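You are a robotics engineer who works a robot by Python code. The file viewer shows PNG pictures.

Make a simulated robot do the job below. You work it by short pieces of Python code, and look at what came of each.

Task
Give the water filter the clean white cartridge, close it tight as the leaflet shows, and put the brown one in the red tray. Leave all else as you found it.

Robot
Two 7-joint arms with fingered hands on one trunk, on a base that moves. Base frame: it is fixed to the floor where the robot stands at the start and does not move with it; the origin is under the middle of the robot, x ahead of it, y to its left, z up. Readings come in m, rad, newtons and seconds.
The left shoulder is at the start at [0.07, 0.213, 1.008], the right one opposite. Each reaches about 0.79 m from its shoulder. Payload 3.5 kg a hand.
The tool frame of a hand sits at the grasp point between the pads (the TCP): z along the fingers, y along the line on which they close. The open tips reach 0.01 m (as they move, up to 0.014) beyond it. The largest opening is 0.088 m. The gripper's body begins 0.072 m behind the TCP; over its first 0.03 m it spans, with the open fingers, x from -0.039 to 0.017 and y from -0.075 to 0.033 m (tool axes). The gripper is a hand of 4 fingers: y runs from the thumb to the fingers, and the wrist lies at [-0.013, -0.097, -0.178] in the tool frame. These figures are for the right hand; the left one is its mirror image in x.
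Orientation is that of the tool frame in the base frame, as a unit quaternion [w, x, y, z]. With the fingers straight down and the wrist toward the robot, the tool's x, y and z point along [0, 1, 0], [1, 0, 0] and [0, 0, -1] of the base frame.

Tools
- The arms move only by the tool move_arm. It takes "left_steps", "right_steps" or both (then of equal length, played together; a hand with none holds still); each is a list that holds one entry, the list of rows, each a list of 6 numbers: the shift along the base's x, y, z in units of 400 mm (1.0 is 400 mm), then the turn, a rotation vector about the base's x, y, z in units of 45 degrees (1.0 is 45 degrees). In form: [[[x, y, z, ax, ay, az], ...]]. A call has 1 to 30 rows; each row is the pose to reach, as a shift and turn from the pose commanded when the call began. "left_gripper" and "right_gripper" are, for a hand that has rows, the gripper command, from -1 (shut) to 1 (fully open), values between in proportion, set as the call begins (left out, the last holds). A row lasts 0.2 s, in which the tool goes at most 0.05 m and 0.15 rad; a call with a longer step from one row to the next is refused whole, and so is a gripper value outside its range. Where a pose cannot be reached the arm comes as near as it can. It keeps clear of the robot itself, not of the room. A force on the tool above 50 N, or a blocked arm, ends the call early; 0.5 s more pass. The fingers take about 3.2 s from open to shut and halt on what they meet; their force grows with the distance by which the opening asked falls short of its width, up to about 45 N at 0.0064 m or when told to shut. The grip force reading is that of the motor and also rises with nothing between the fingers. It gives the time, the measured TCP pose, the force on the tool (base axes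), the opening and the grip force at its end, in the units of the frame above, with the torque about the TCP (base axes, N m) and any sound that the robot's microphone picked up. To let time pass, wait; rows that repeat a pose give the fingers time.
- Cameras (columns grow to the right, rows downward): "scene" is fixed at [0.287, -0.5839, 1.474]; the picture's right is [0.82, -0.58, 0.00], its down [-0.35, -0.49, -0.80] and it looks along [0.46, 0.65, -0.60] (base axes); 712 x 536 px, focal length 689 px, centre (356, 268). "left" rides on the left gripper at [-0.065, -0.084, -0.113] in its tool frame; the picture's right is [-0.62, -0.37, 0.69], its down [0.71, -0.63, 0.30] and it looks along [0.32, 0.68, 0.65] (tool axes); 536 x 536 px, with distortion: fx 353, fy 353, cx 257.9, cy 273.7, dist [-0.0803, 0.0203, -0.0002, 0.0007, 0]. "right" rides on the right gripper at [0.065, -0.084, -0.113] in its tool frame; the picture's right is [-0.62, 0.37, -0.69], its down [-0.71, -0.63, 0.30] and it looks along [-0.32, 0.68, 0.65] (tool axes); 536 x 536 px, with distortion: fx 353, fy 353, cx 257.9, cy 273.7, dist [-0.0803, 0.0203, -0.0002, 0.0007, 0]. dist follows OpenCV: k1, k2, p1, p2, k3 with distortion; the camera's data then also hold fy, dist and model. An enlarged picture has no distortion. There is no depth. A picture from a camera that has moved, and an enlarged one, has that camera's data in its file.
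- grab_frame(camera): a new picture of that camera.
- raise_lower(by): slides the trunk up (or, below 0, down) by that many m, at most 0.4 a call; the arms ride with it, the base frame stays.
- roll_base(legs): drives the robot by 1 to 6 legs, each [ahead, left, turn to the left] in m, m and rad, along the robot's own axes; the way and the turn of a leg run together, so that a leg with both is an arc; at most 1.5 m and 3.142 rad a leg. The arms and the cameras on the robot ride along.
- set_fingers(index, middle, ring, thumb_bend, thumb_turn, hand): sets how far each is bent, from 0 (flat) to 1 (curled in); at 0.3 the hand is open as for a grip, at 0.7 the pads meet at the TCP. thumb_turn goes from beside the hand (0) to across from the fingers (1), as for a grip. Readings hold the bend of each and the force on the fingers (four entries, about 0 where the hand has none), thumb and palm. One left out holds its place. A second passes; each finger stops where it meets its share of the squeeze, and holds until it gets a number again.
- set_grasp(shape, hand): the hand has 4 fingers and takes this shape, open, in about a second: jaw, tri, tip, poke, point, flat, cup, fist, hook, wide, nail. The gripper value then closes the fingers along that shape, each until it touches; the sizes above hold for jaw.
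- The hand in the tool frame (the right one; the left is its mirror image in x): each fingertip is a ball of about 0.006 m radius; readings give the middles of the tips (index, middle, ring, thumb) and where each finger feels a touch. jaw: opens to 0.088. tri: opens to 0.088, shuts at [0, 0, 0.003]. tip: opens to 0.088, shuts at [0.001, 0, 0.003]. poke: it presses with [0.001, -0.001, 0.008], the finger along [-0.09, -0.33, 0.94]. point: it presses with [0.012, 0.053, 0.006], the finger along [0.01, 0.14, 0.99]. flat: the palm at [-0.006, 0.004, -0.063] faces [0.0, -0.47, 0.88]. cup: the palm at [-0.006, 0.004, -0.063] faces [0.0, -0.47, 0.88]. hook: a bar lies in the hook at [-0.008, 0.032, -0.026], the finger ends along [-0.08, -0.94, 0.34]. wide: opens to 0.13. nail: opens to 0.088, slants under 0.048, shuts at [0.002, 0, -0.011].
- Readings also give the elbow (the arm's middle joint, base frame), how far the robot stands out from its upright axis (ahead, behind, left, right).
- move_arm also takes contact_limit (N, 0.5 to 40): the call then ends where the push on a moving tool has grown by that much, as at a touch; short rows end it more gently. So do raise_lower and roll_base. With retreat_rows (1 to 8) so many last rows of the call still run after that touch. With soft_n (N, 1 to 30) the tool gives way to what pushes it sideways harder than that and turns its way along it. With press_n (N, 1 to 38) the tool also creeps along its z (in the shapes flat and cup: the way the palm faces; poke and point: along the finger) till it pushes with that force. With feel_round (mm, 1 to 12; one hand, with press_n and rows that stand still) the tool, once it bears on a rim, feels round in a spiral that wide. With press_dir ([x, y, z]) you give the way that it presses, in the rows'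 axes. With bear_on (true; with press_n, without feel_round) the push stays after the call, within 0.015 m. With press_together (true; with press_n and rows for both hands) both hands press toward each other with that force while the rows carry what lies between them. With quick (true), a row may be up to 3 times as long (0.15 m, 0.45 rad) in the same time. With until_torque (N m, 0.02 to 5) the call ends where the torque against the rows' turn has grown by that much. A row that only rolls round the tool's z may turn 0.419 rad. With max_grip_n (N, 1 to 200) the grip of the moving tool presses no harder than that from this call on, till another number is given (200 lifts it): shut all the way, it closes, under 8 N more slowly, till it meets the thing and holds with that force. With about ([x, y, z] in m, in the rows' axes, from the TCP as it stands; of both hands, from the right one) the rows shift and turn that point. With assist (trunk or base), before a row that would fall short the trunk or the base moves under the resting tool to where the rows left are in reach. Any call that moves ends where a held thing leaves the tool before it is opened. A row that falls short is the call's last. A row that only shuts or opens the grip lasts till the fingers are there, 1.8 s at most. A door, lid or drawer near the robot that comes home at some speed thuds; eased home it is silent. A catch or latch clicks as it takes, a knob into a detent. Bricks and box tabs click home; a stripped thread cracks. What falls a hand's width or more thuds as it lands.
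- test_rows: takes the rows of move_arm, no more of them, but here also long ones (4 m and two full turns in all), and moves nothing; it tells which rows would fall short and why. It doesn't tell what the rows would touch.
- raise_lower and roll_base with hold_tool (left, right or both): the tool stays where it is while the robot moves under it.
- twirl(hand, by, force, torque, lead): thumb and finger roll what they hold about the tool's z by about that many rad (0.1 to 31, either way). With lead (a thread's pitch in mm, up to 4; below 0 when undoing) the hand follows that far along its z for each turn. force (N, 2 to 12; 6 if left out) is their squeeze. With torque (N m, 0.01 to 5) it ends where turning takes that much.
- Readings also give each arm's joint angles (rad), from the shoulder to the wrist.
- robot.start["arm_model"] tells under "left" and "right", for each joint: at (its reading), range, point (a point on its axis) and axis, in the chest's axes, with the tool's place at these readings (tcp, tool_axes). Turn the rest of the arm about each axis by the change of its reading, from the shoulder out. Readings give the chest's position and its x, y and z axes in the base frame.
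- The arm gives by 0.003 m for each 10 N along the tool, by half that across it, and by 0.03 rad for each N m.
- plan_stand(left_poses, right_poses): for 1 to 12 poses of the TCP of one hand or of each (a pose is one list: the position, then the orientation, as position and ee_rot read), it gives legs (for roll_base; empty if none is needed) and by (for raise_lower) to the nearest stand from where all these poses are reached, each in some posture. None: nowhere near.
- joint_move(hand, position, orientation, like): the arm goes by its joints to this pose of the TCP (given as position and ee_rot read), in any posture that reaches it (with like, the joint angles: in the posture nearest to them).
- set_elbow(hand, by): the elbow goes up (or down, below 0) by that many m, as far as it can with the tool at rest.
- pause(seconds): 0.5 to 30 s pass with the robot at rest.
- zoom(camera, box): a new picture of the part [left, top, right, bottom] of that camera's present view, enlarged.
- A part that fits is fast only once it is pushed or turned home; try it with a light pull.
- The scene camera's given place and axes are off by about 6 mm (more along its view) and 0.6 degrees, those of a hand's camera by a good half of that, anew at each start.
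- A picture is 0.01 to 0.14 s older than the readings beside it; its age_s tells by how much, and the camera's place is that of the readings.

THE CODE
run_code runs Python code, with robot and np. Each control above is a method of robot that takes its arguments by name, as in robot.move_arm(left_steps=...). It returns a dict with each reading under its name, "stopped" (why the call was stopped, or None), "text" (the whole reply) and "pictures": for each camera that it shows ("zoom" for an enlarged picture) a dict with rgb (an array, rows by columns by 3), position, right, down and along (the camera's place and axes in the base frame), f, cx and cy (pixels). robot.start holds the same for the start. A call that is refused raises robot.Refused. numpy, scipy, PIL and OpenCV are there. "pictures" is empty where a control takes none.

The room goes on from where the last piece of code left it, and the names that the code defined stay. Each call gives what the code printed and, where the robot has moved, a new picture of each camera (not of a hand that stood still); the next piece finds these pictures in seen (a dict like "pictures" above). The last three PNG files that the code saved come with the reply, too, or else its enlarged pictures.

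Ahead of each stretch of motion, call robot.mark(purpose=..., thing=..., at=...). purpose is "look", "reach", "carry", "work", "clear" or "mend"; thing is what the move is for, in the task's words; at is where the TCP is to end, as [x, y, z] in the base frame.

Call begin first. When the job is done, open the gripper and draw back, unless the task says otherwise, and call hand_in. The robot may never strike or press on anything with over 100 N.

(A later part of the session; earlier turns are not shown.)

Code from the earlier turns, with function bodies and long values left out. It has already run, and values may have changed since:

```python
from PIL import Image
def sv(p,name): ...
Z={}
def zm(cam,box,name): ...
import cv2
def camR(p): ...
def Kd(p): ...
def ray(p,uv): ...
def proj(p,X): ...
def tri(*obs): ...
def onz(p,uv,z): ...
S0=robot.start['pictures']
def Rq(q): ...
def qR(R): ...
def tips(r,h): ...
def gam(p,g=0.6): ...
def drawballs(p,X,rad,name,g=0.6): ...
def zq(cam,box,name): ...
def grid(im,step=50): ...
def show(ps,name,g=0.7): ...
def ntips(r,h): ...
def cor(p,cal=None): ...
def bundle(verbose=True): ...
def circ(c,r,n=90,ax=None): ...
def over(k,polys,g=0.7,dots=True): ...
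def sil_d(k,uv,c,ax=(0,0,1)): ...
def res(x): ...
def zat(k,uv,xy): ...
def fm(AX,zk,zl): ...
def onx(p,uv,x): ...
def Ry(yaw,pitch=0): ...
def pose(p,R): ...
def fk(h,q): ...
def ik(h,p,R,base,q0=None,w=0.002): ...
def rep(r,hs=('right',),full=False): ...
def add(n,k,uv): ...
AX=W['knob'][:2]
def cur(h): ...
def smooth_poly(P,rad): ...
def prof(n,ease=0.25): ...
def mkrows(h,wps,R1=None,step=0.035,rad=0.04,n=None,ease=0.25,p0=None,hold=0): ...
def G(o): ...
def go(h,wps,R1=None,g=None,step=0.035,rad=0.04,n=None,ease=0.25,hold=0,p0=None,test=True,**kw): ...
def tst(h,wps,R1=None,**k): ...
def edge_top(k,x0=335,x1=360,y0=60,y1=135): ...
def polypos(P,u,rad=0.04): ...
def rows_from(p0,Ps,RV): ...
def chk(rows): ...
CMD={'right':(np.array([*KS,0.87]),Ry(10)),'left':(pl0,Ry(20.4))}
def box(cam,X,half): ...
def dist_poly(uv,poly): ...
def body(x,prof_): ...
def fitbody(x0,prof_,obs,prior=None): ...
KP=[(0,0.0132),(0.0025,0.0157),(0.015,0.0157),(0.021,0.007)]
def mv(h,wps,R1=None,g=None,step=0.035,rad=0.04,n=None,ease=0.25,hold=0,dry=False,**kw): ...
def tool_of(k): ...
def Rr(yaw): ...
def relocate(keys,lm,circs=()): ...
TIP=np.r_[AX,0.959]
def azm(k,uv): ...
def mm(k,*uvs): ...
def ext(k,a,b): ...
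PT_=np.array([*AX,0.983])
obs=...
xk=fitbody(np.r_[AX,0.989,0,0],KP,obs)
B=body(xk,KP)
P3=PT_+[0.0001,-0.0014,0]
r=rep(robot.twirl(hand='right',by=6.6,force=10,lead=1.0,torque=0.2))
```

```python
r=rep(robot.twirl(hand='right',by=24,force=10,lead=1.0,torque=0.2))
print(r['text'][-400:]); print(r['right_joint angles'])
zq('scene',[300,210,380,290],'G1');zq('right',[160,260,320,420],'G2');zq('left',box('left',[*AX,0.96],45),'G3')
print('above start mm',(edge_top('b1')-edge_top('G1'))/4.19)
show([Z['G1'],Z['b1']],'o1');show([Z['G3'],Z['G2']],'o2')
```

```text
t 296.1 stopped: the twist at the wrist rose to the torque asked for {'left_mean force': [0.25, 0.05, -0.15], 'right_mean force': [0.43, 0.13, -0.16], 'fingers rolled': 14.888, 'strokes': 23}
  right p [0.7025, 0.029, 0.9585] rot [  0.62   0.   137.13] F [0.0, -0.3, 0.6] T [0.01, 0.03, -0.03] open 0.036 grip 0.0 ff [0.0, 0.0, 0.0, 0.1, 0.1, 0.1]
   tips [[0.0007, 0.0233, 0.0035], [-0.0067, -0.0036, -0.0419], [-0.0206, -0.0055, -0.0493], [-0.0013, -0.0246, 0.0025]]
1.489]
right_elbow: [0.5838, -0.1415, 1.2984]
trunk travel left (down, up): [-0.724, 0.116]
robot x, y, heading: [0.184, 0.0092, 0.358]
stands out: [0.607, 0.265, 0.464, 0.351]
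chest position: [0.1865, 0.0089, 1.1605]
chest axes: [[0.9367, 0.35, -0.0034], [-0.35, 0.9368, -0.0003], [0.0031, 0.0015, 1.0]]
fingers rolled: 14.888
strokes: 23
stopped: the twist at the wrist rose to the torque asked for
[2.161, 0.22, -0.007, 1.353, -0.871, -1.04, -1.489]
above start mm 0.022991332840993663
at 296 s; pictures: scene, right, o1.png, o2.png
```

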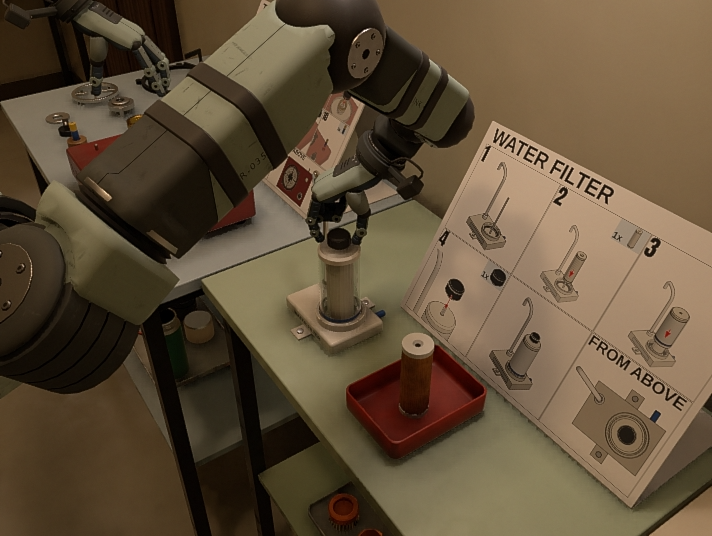

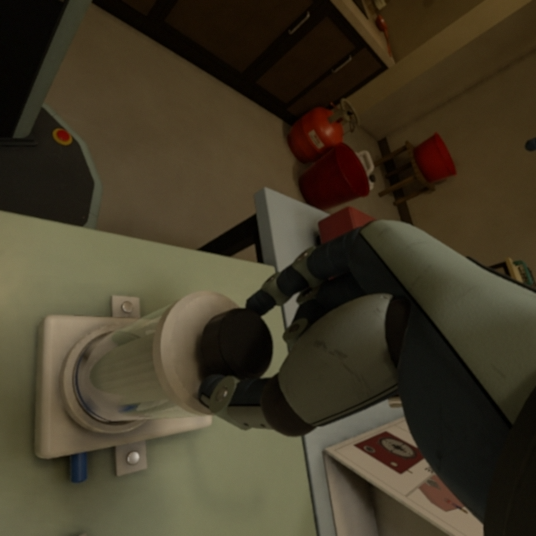

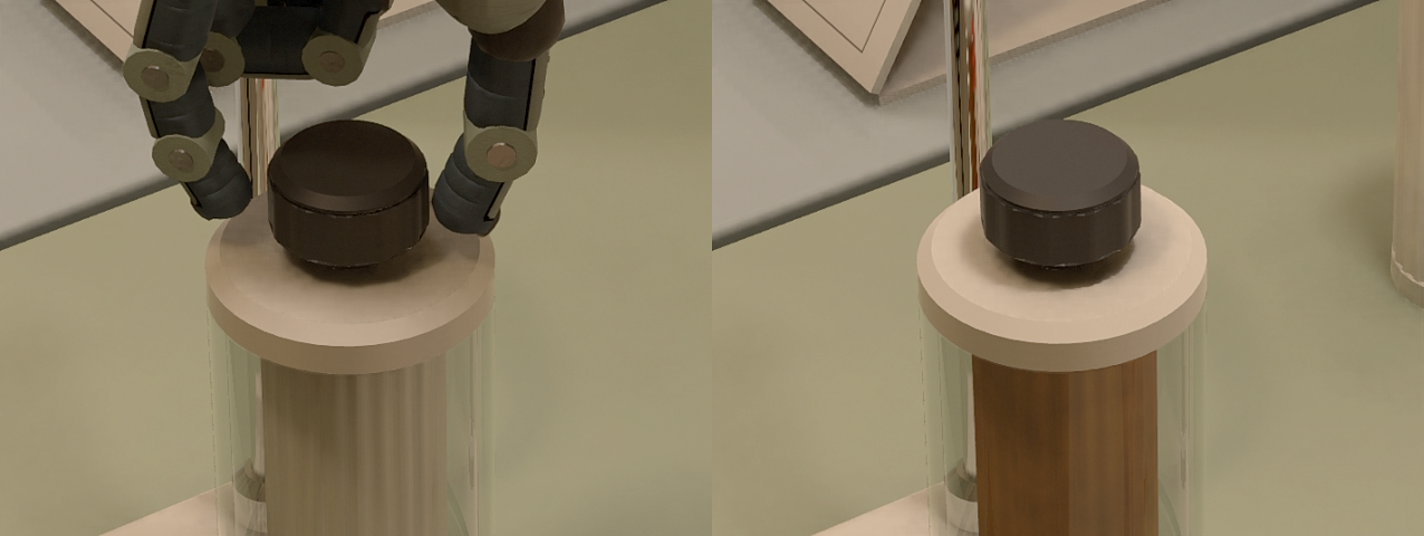

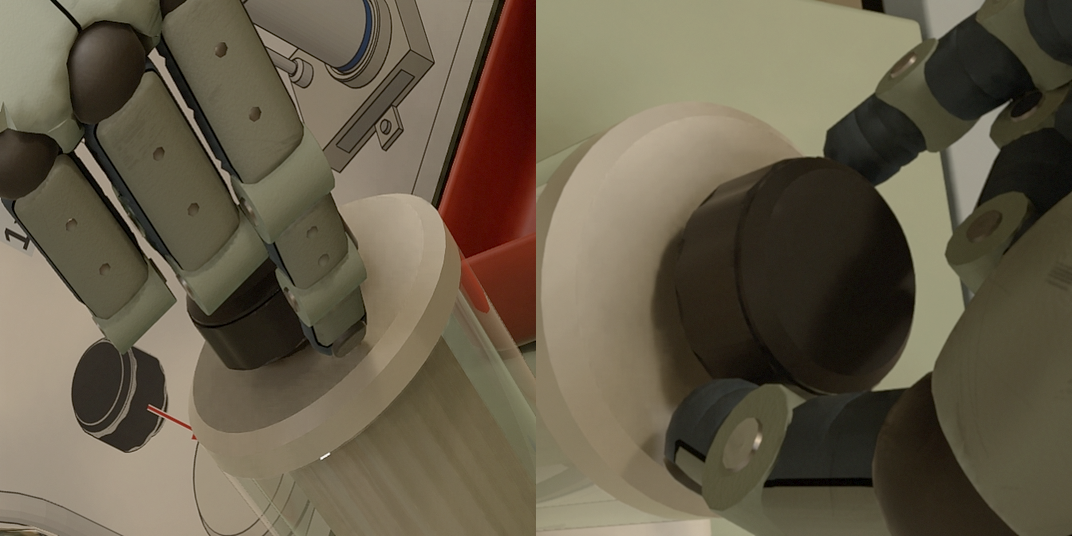

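```python
def edge_half(k,x,yc,hw=6):
    a=np.asarray(Z[k]['rgb'])[yc-hw:yc+hw+1,x-3:x+4].astype(float).mean((1,2)); lo,hi=a[:2].mean(),a[-2:].mean(); return yc+hw+.5-((a-lo)/(hi-lo)).sum()
for nm,pts in [('top',[(320,123),(335,120),(348,120),(362,121),(378,124),(392,129)]),('low',[(300,256),(318,262),(380,261),(395,256)]),('lid',[(330,371),(350,372),(370,371)])]:
    print(nm,[round((edge_half('b1',x,y)-edge_half('G1',x,y))/4.19,2) for x,y in pts])
print('k1',[round((edge_half('b1',x,y)-edge_half('k1',x,y-13))/4.19,2) for x,y in [(335,120),(348,120),(362,121),(378,124)]])
print('j3',[round((edge_half('b1',x,y)-edge_half('j3',x,y-5))/4.19,2) for x,y in [(335,120),(348,120),(362,121),(378,124)]])
A_=[cv2.resize(gam(Z[k],.45)[100:300,250:450],None,fx=3.4,fy=3.4,interpolation=cv2.INTER_CUBIC) for k in ('G1','b1')]
show(A_,'o1')
```

```text
top [np.float64(-0.31), np.float64(-1.02), np.float64(-0.04), np.float64(-0.1), np.float64(-0.11), np.float64(-0.1)]
low [np.float64(-6.7), np.float64(-0.95), np.float64(-0.45), np.float64(-1.28)]
lid [np.float64(-0.71), np.float64(-0.56), np.float64(-0.58)]
k1 [np.float64(1.68), np.float64(3.09), np.float64(3.35), np.float64(0.86)]
j3 [np.float64(0.04), np.float64(1.35), np.float64(0.04), np.float64(0.95)]
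at 296 s; pictures: o1.png
```

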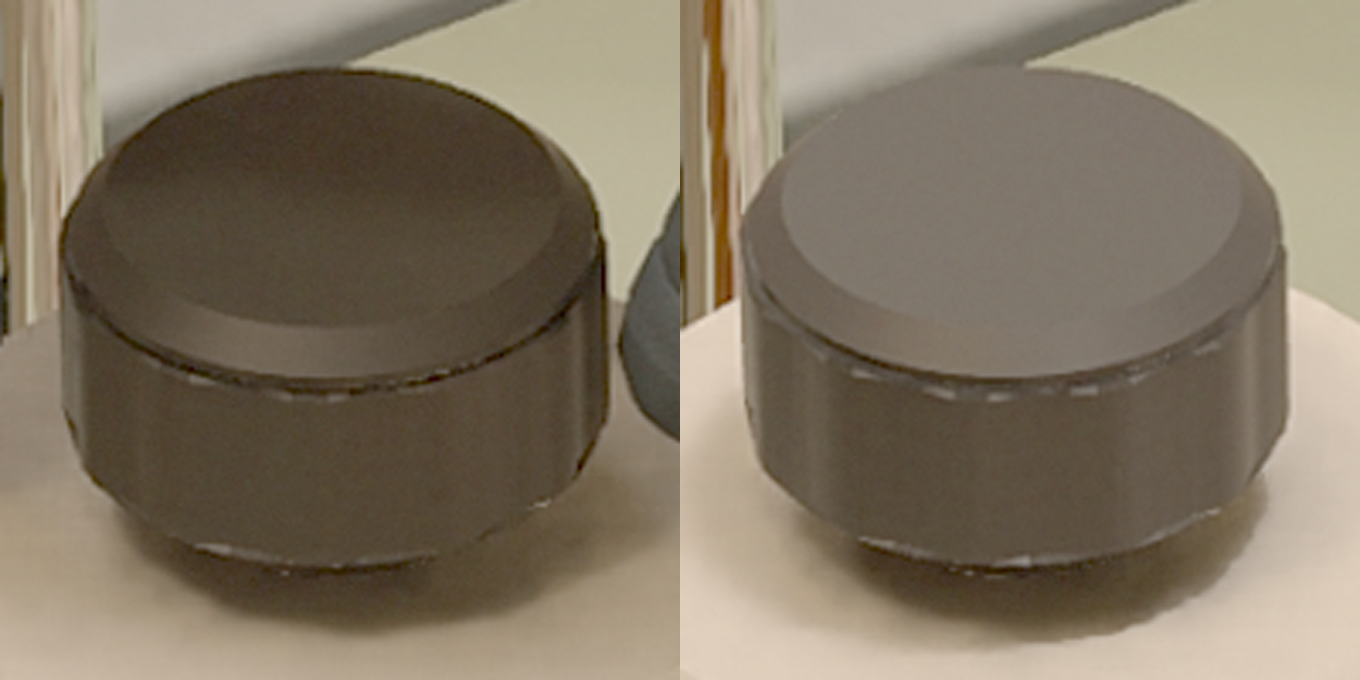

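```python
CMD['right']=(np.array([0.7035,0.0285,0.9595]),cur('right')[1])
pe=np.array([0.62,-0.22,1.09]); wp=[CMD['right'][0]+[0,0,.115],pe]
n=22; u=prof(n,0.3); Pr=polypos([CMD['right'][0]]+wp,u,0.06)
ur=np.r_[np.zeros(2),prof(20,0.15)]
rr=rows_from(CMD['right'][0],Pr,np.outer(ur,(Ry(20)*CMD['right'][1].inv()).as_rotvec())); chk(rr)
t=robot.test_rows(right_steps=[rr])['text']; print(t)
if not t.startswith('every row'):
    pe=np.array([0.70,-0.20,1.09]); wp[-1]=pe; Pr=polypos([CMD['right'][0]]+wp,u,0.06)
    rr=rows_from(CMD['right'][0],Pr,np.outer(ur,(Ry(30)*CMD['right'][1].inv()).as_rotvec())); t=robot.test_rows(right_steps=[rr])['text']; print(t)
if t.startswith('every row'):
    robot.mark(purpose='clear',thing='knob of the water filter',at=pe.tolist())
    r=rep(robot.move_arm(right_steps=[rr],right_gripper=1.0),('right','left'))
    CMD['right']=(pe,cur('right')[1])
    zq('scene',[270,200,500,470],'H1'); zq('left',[300,0,500,200],'H2'); zq('scene',[300,210,380,290],'H3')
    print('above start mm',(edge_top('b1')-edge_top('H3'))/4.19)
    show([Z['H1'],Z['H2']],'o1'); show([Z['H3'],Z['b1']],'o2')
    now=robot.grab_frame(camera='scene')['pictures']['scene']
    a=cv2.cvtColor(gam(S0['scene'],.7),cv2.COLOR_RGB2GRAY);b=cv2.cvtColor(gam(now,.7),cv2.COLOR_RGB2GRAY)
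    Image.fromarray(cv2.resize(np.dstack([a,b,b]),None,fx=1.6,fy=1.6,interpolation=cv2.INTER_CUBIC)).save('o3.png')
```

```text
n 22 max step 0.022979875395077863 max turn 0.1202580849138886
every row is in reach
right fingertips at the last pose, as now bent (base frame): [[0.64, -0.211, 1.086], [0.617, -0.227, 1.131], [0.62, -0.241, 1.138], [0.596, -0.229, 1.087]]
t 301.0 stopped: None {"right joints allow a turn about the tool's z of": [0.175, -3.142]}
  right p [0.6184, -0.22, 1.0912] rot [ 0.08 -0.08 20.04] F [-0.7, 0.0, -0.1] T [0.01, -0.04, -0.04] open 0.0774 grip 0.0 ff [0.0, 0.0, 0.0, 0.0, 0.0, 0.1]
   tips [[-0.0005, 0.0489, 0.0014], [-0.0074, -0.0038, -0.0402], [-0.0215, -0.0053, -0.0475], [-0.0008, -0.0498, 0.0003]]
  left p [0.567, 0.3516, 1.0883] rot [ -0.16   0.16 -35.08] F [-0.2, -0.3, -0.5] T [0.01, 0.01, 0.0] open 0.08 grip 0.0 ff [0.0, 0.0, 0.0, 0.1, 0.0, 0.0]
   tips [[-0.006, 0.046, 0.0028], [0.0099, 0.0462, 0.0031], [0.023, 0.0452, 0.0008], [-0.0006, -0.0468, 0.0022]]
above start mm -0.04428225686063061
at 303 s; pictures: scene, right, o1.png, o2.png, o3.png
```

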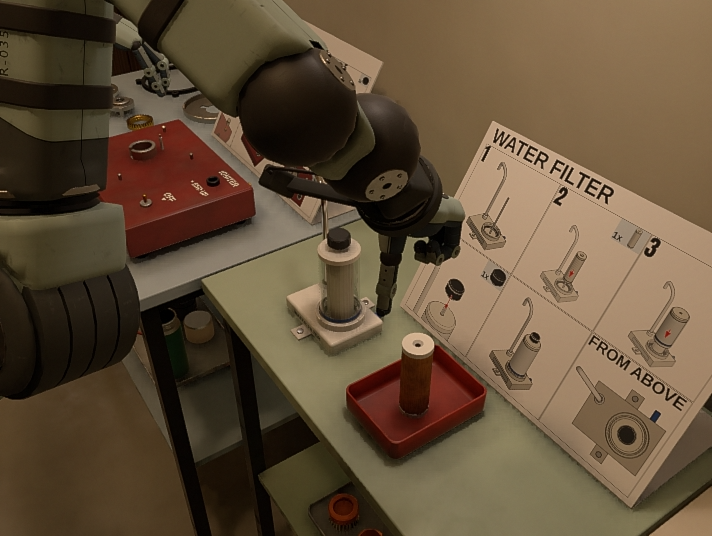

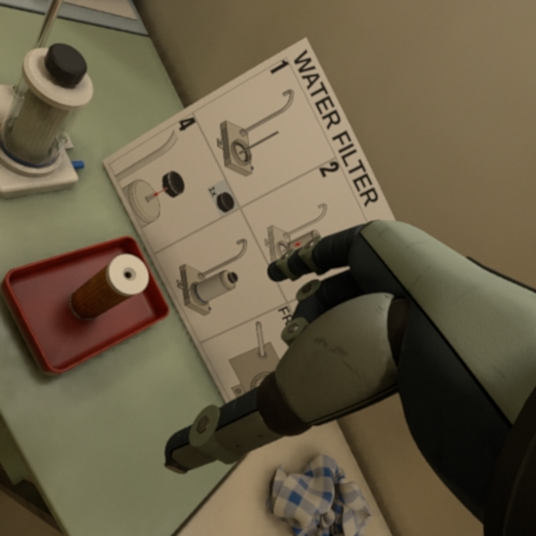

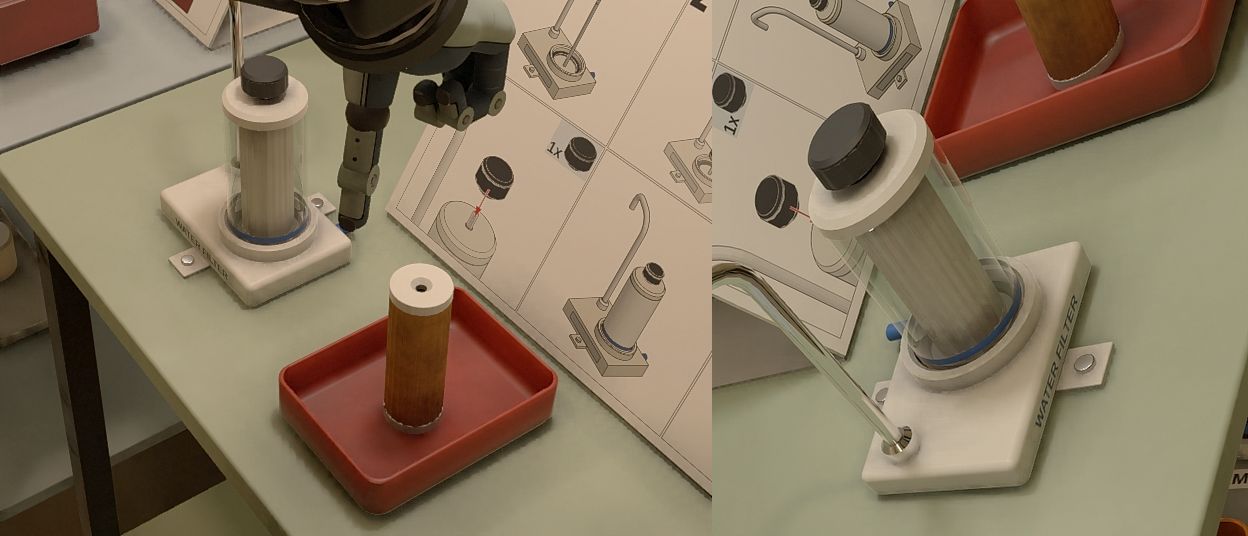

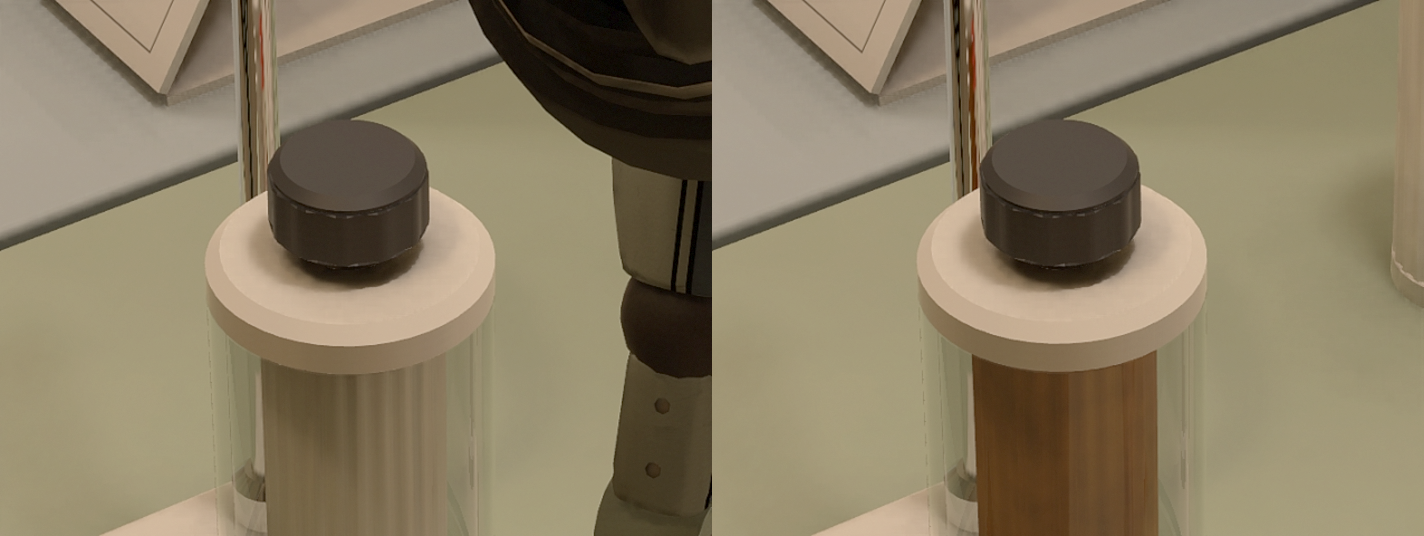

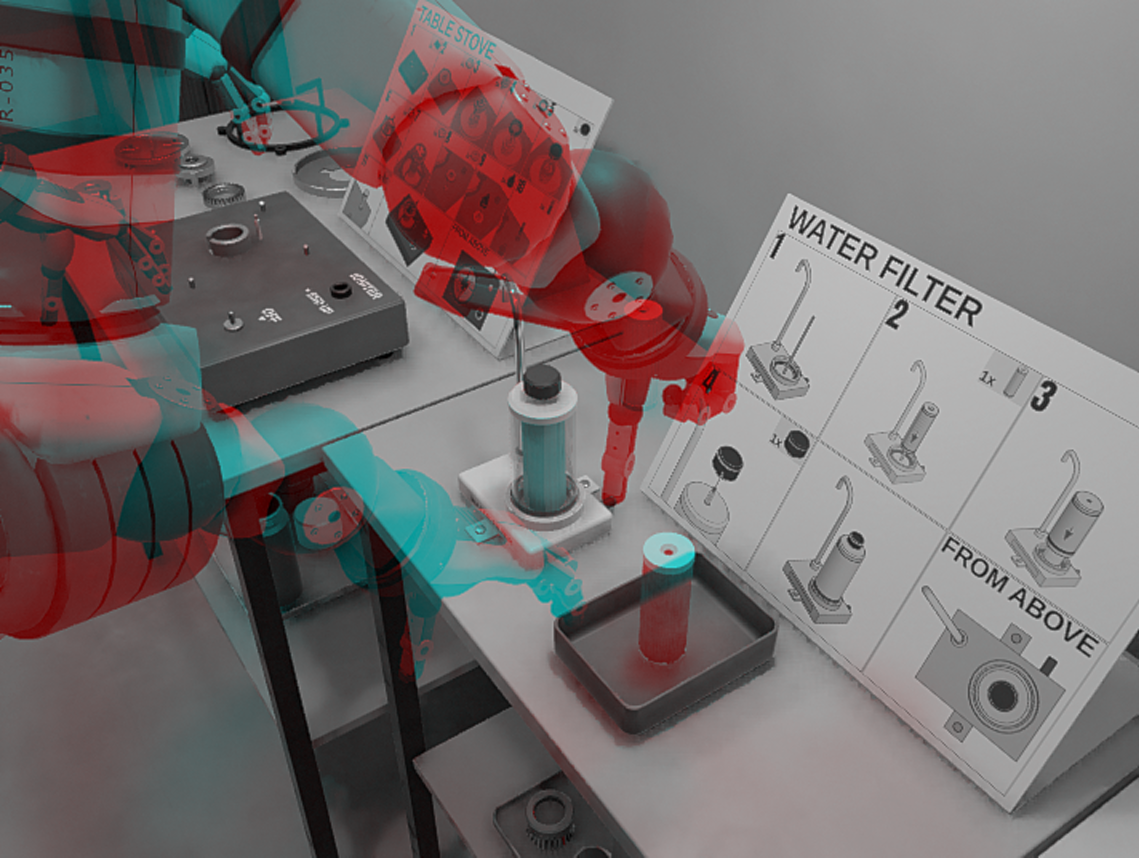

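Request:
hand_in()

```text
Handed in.
```

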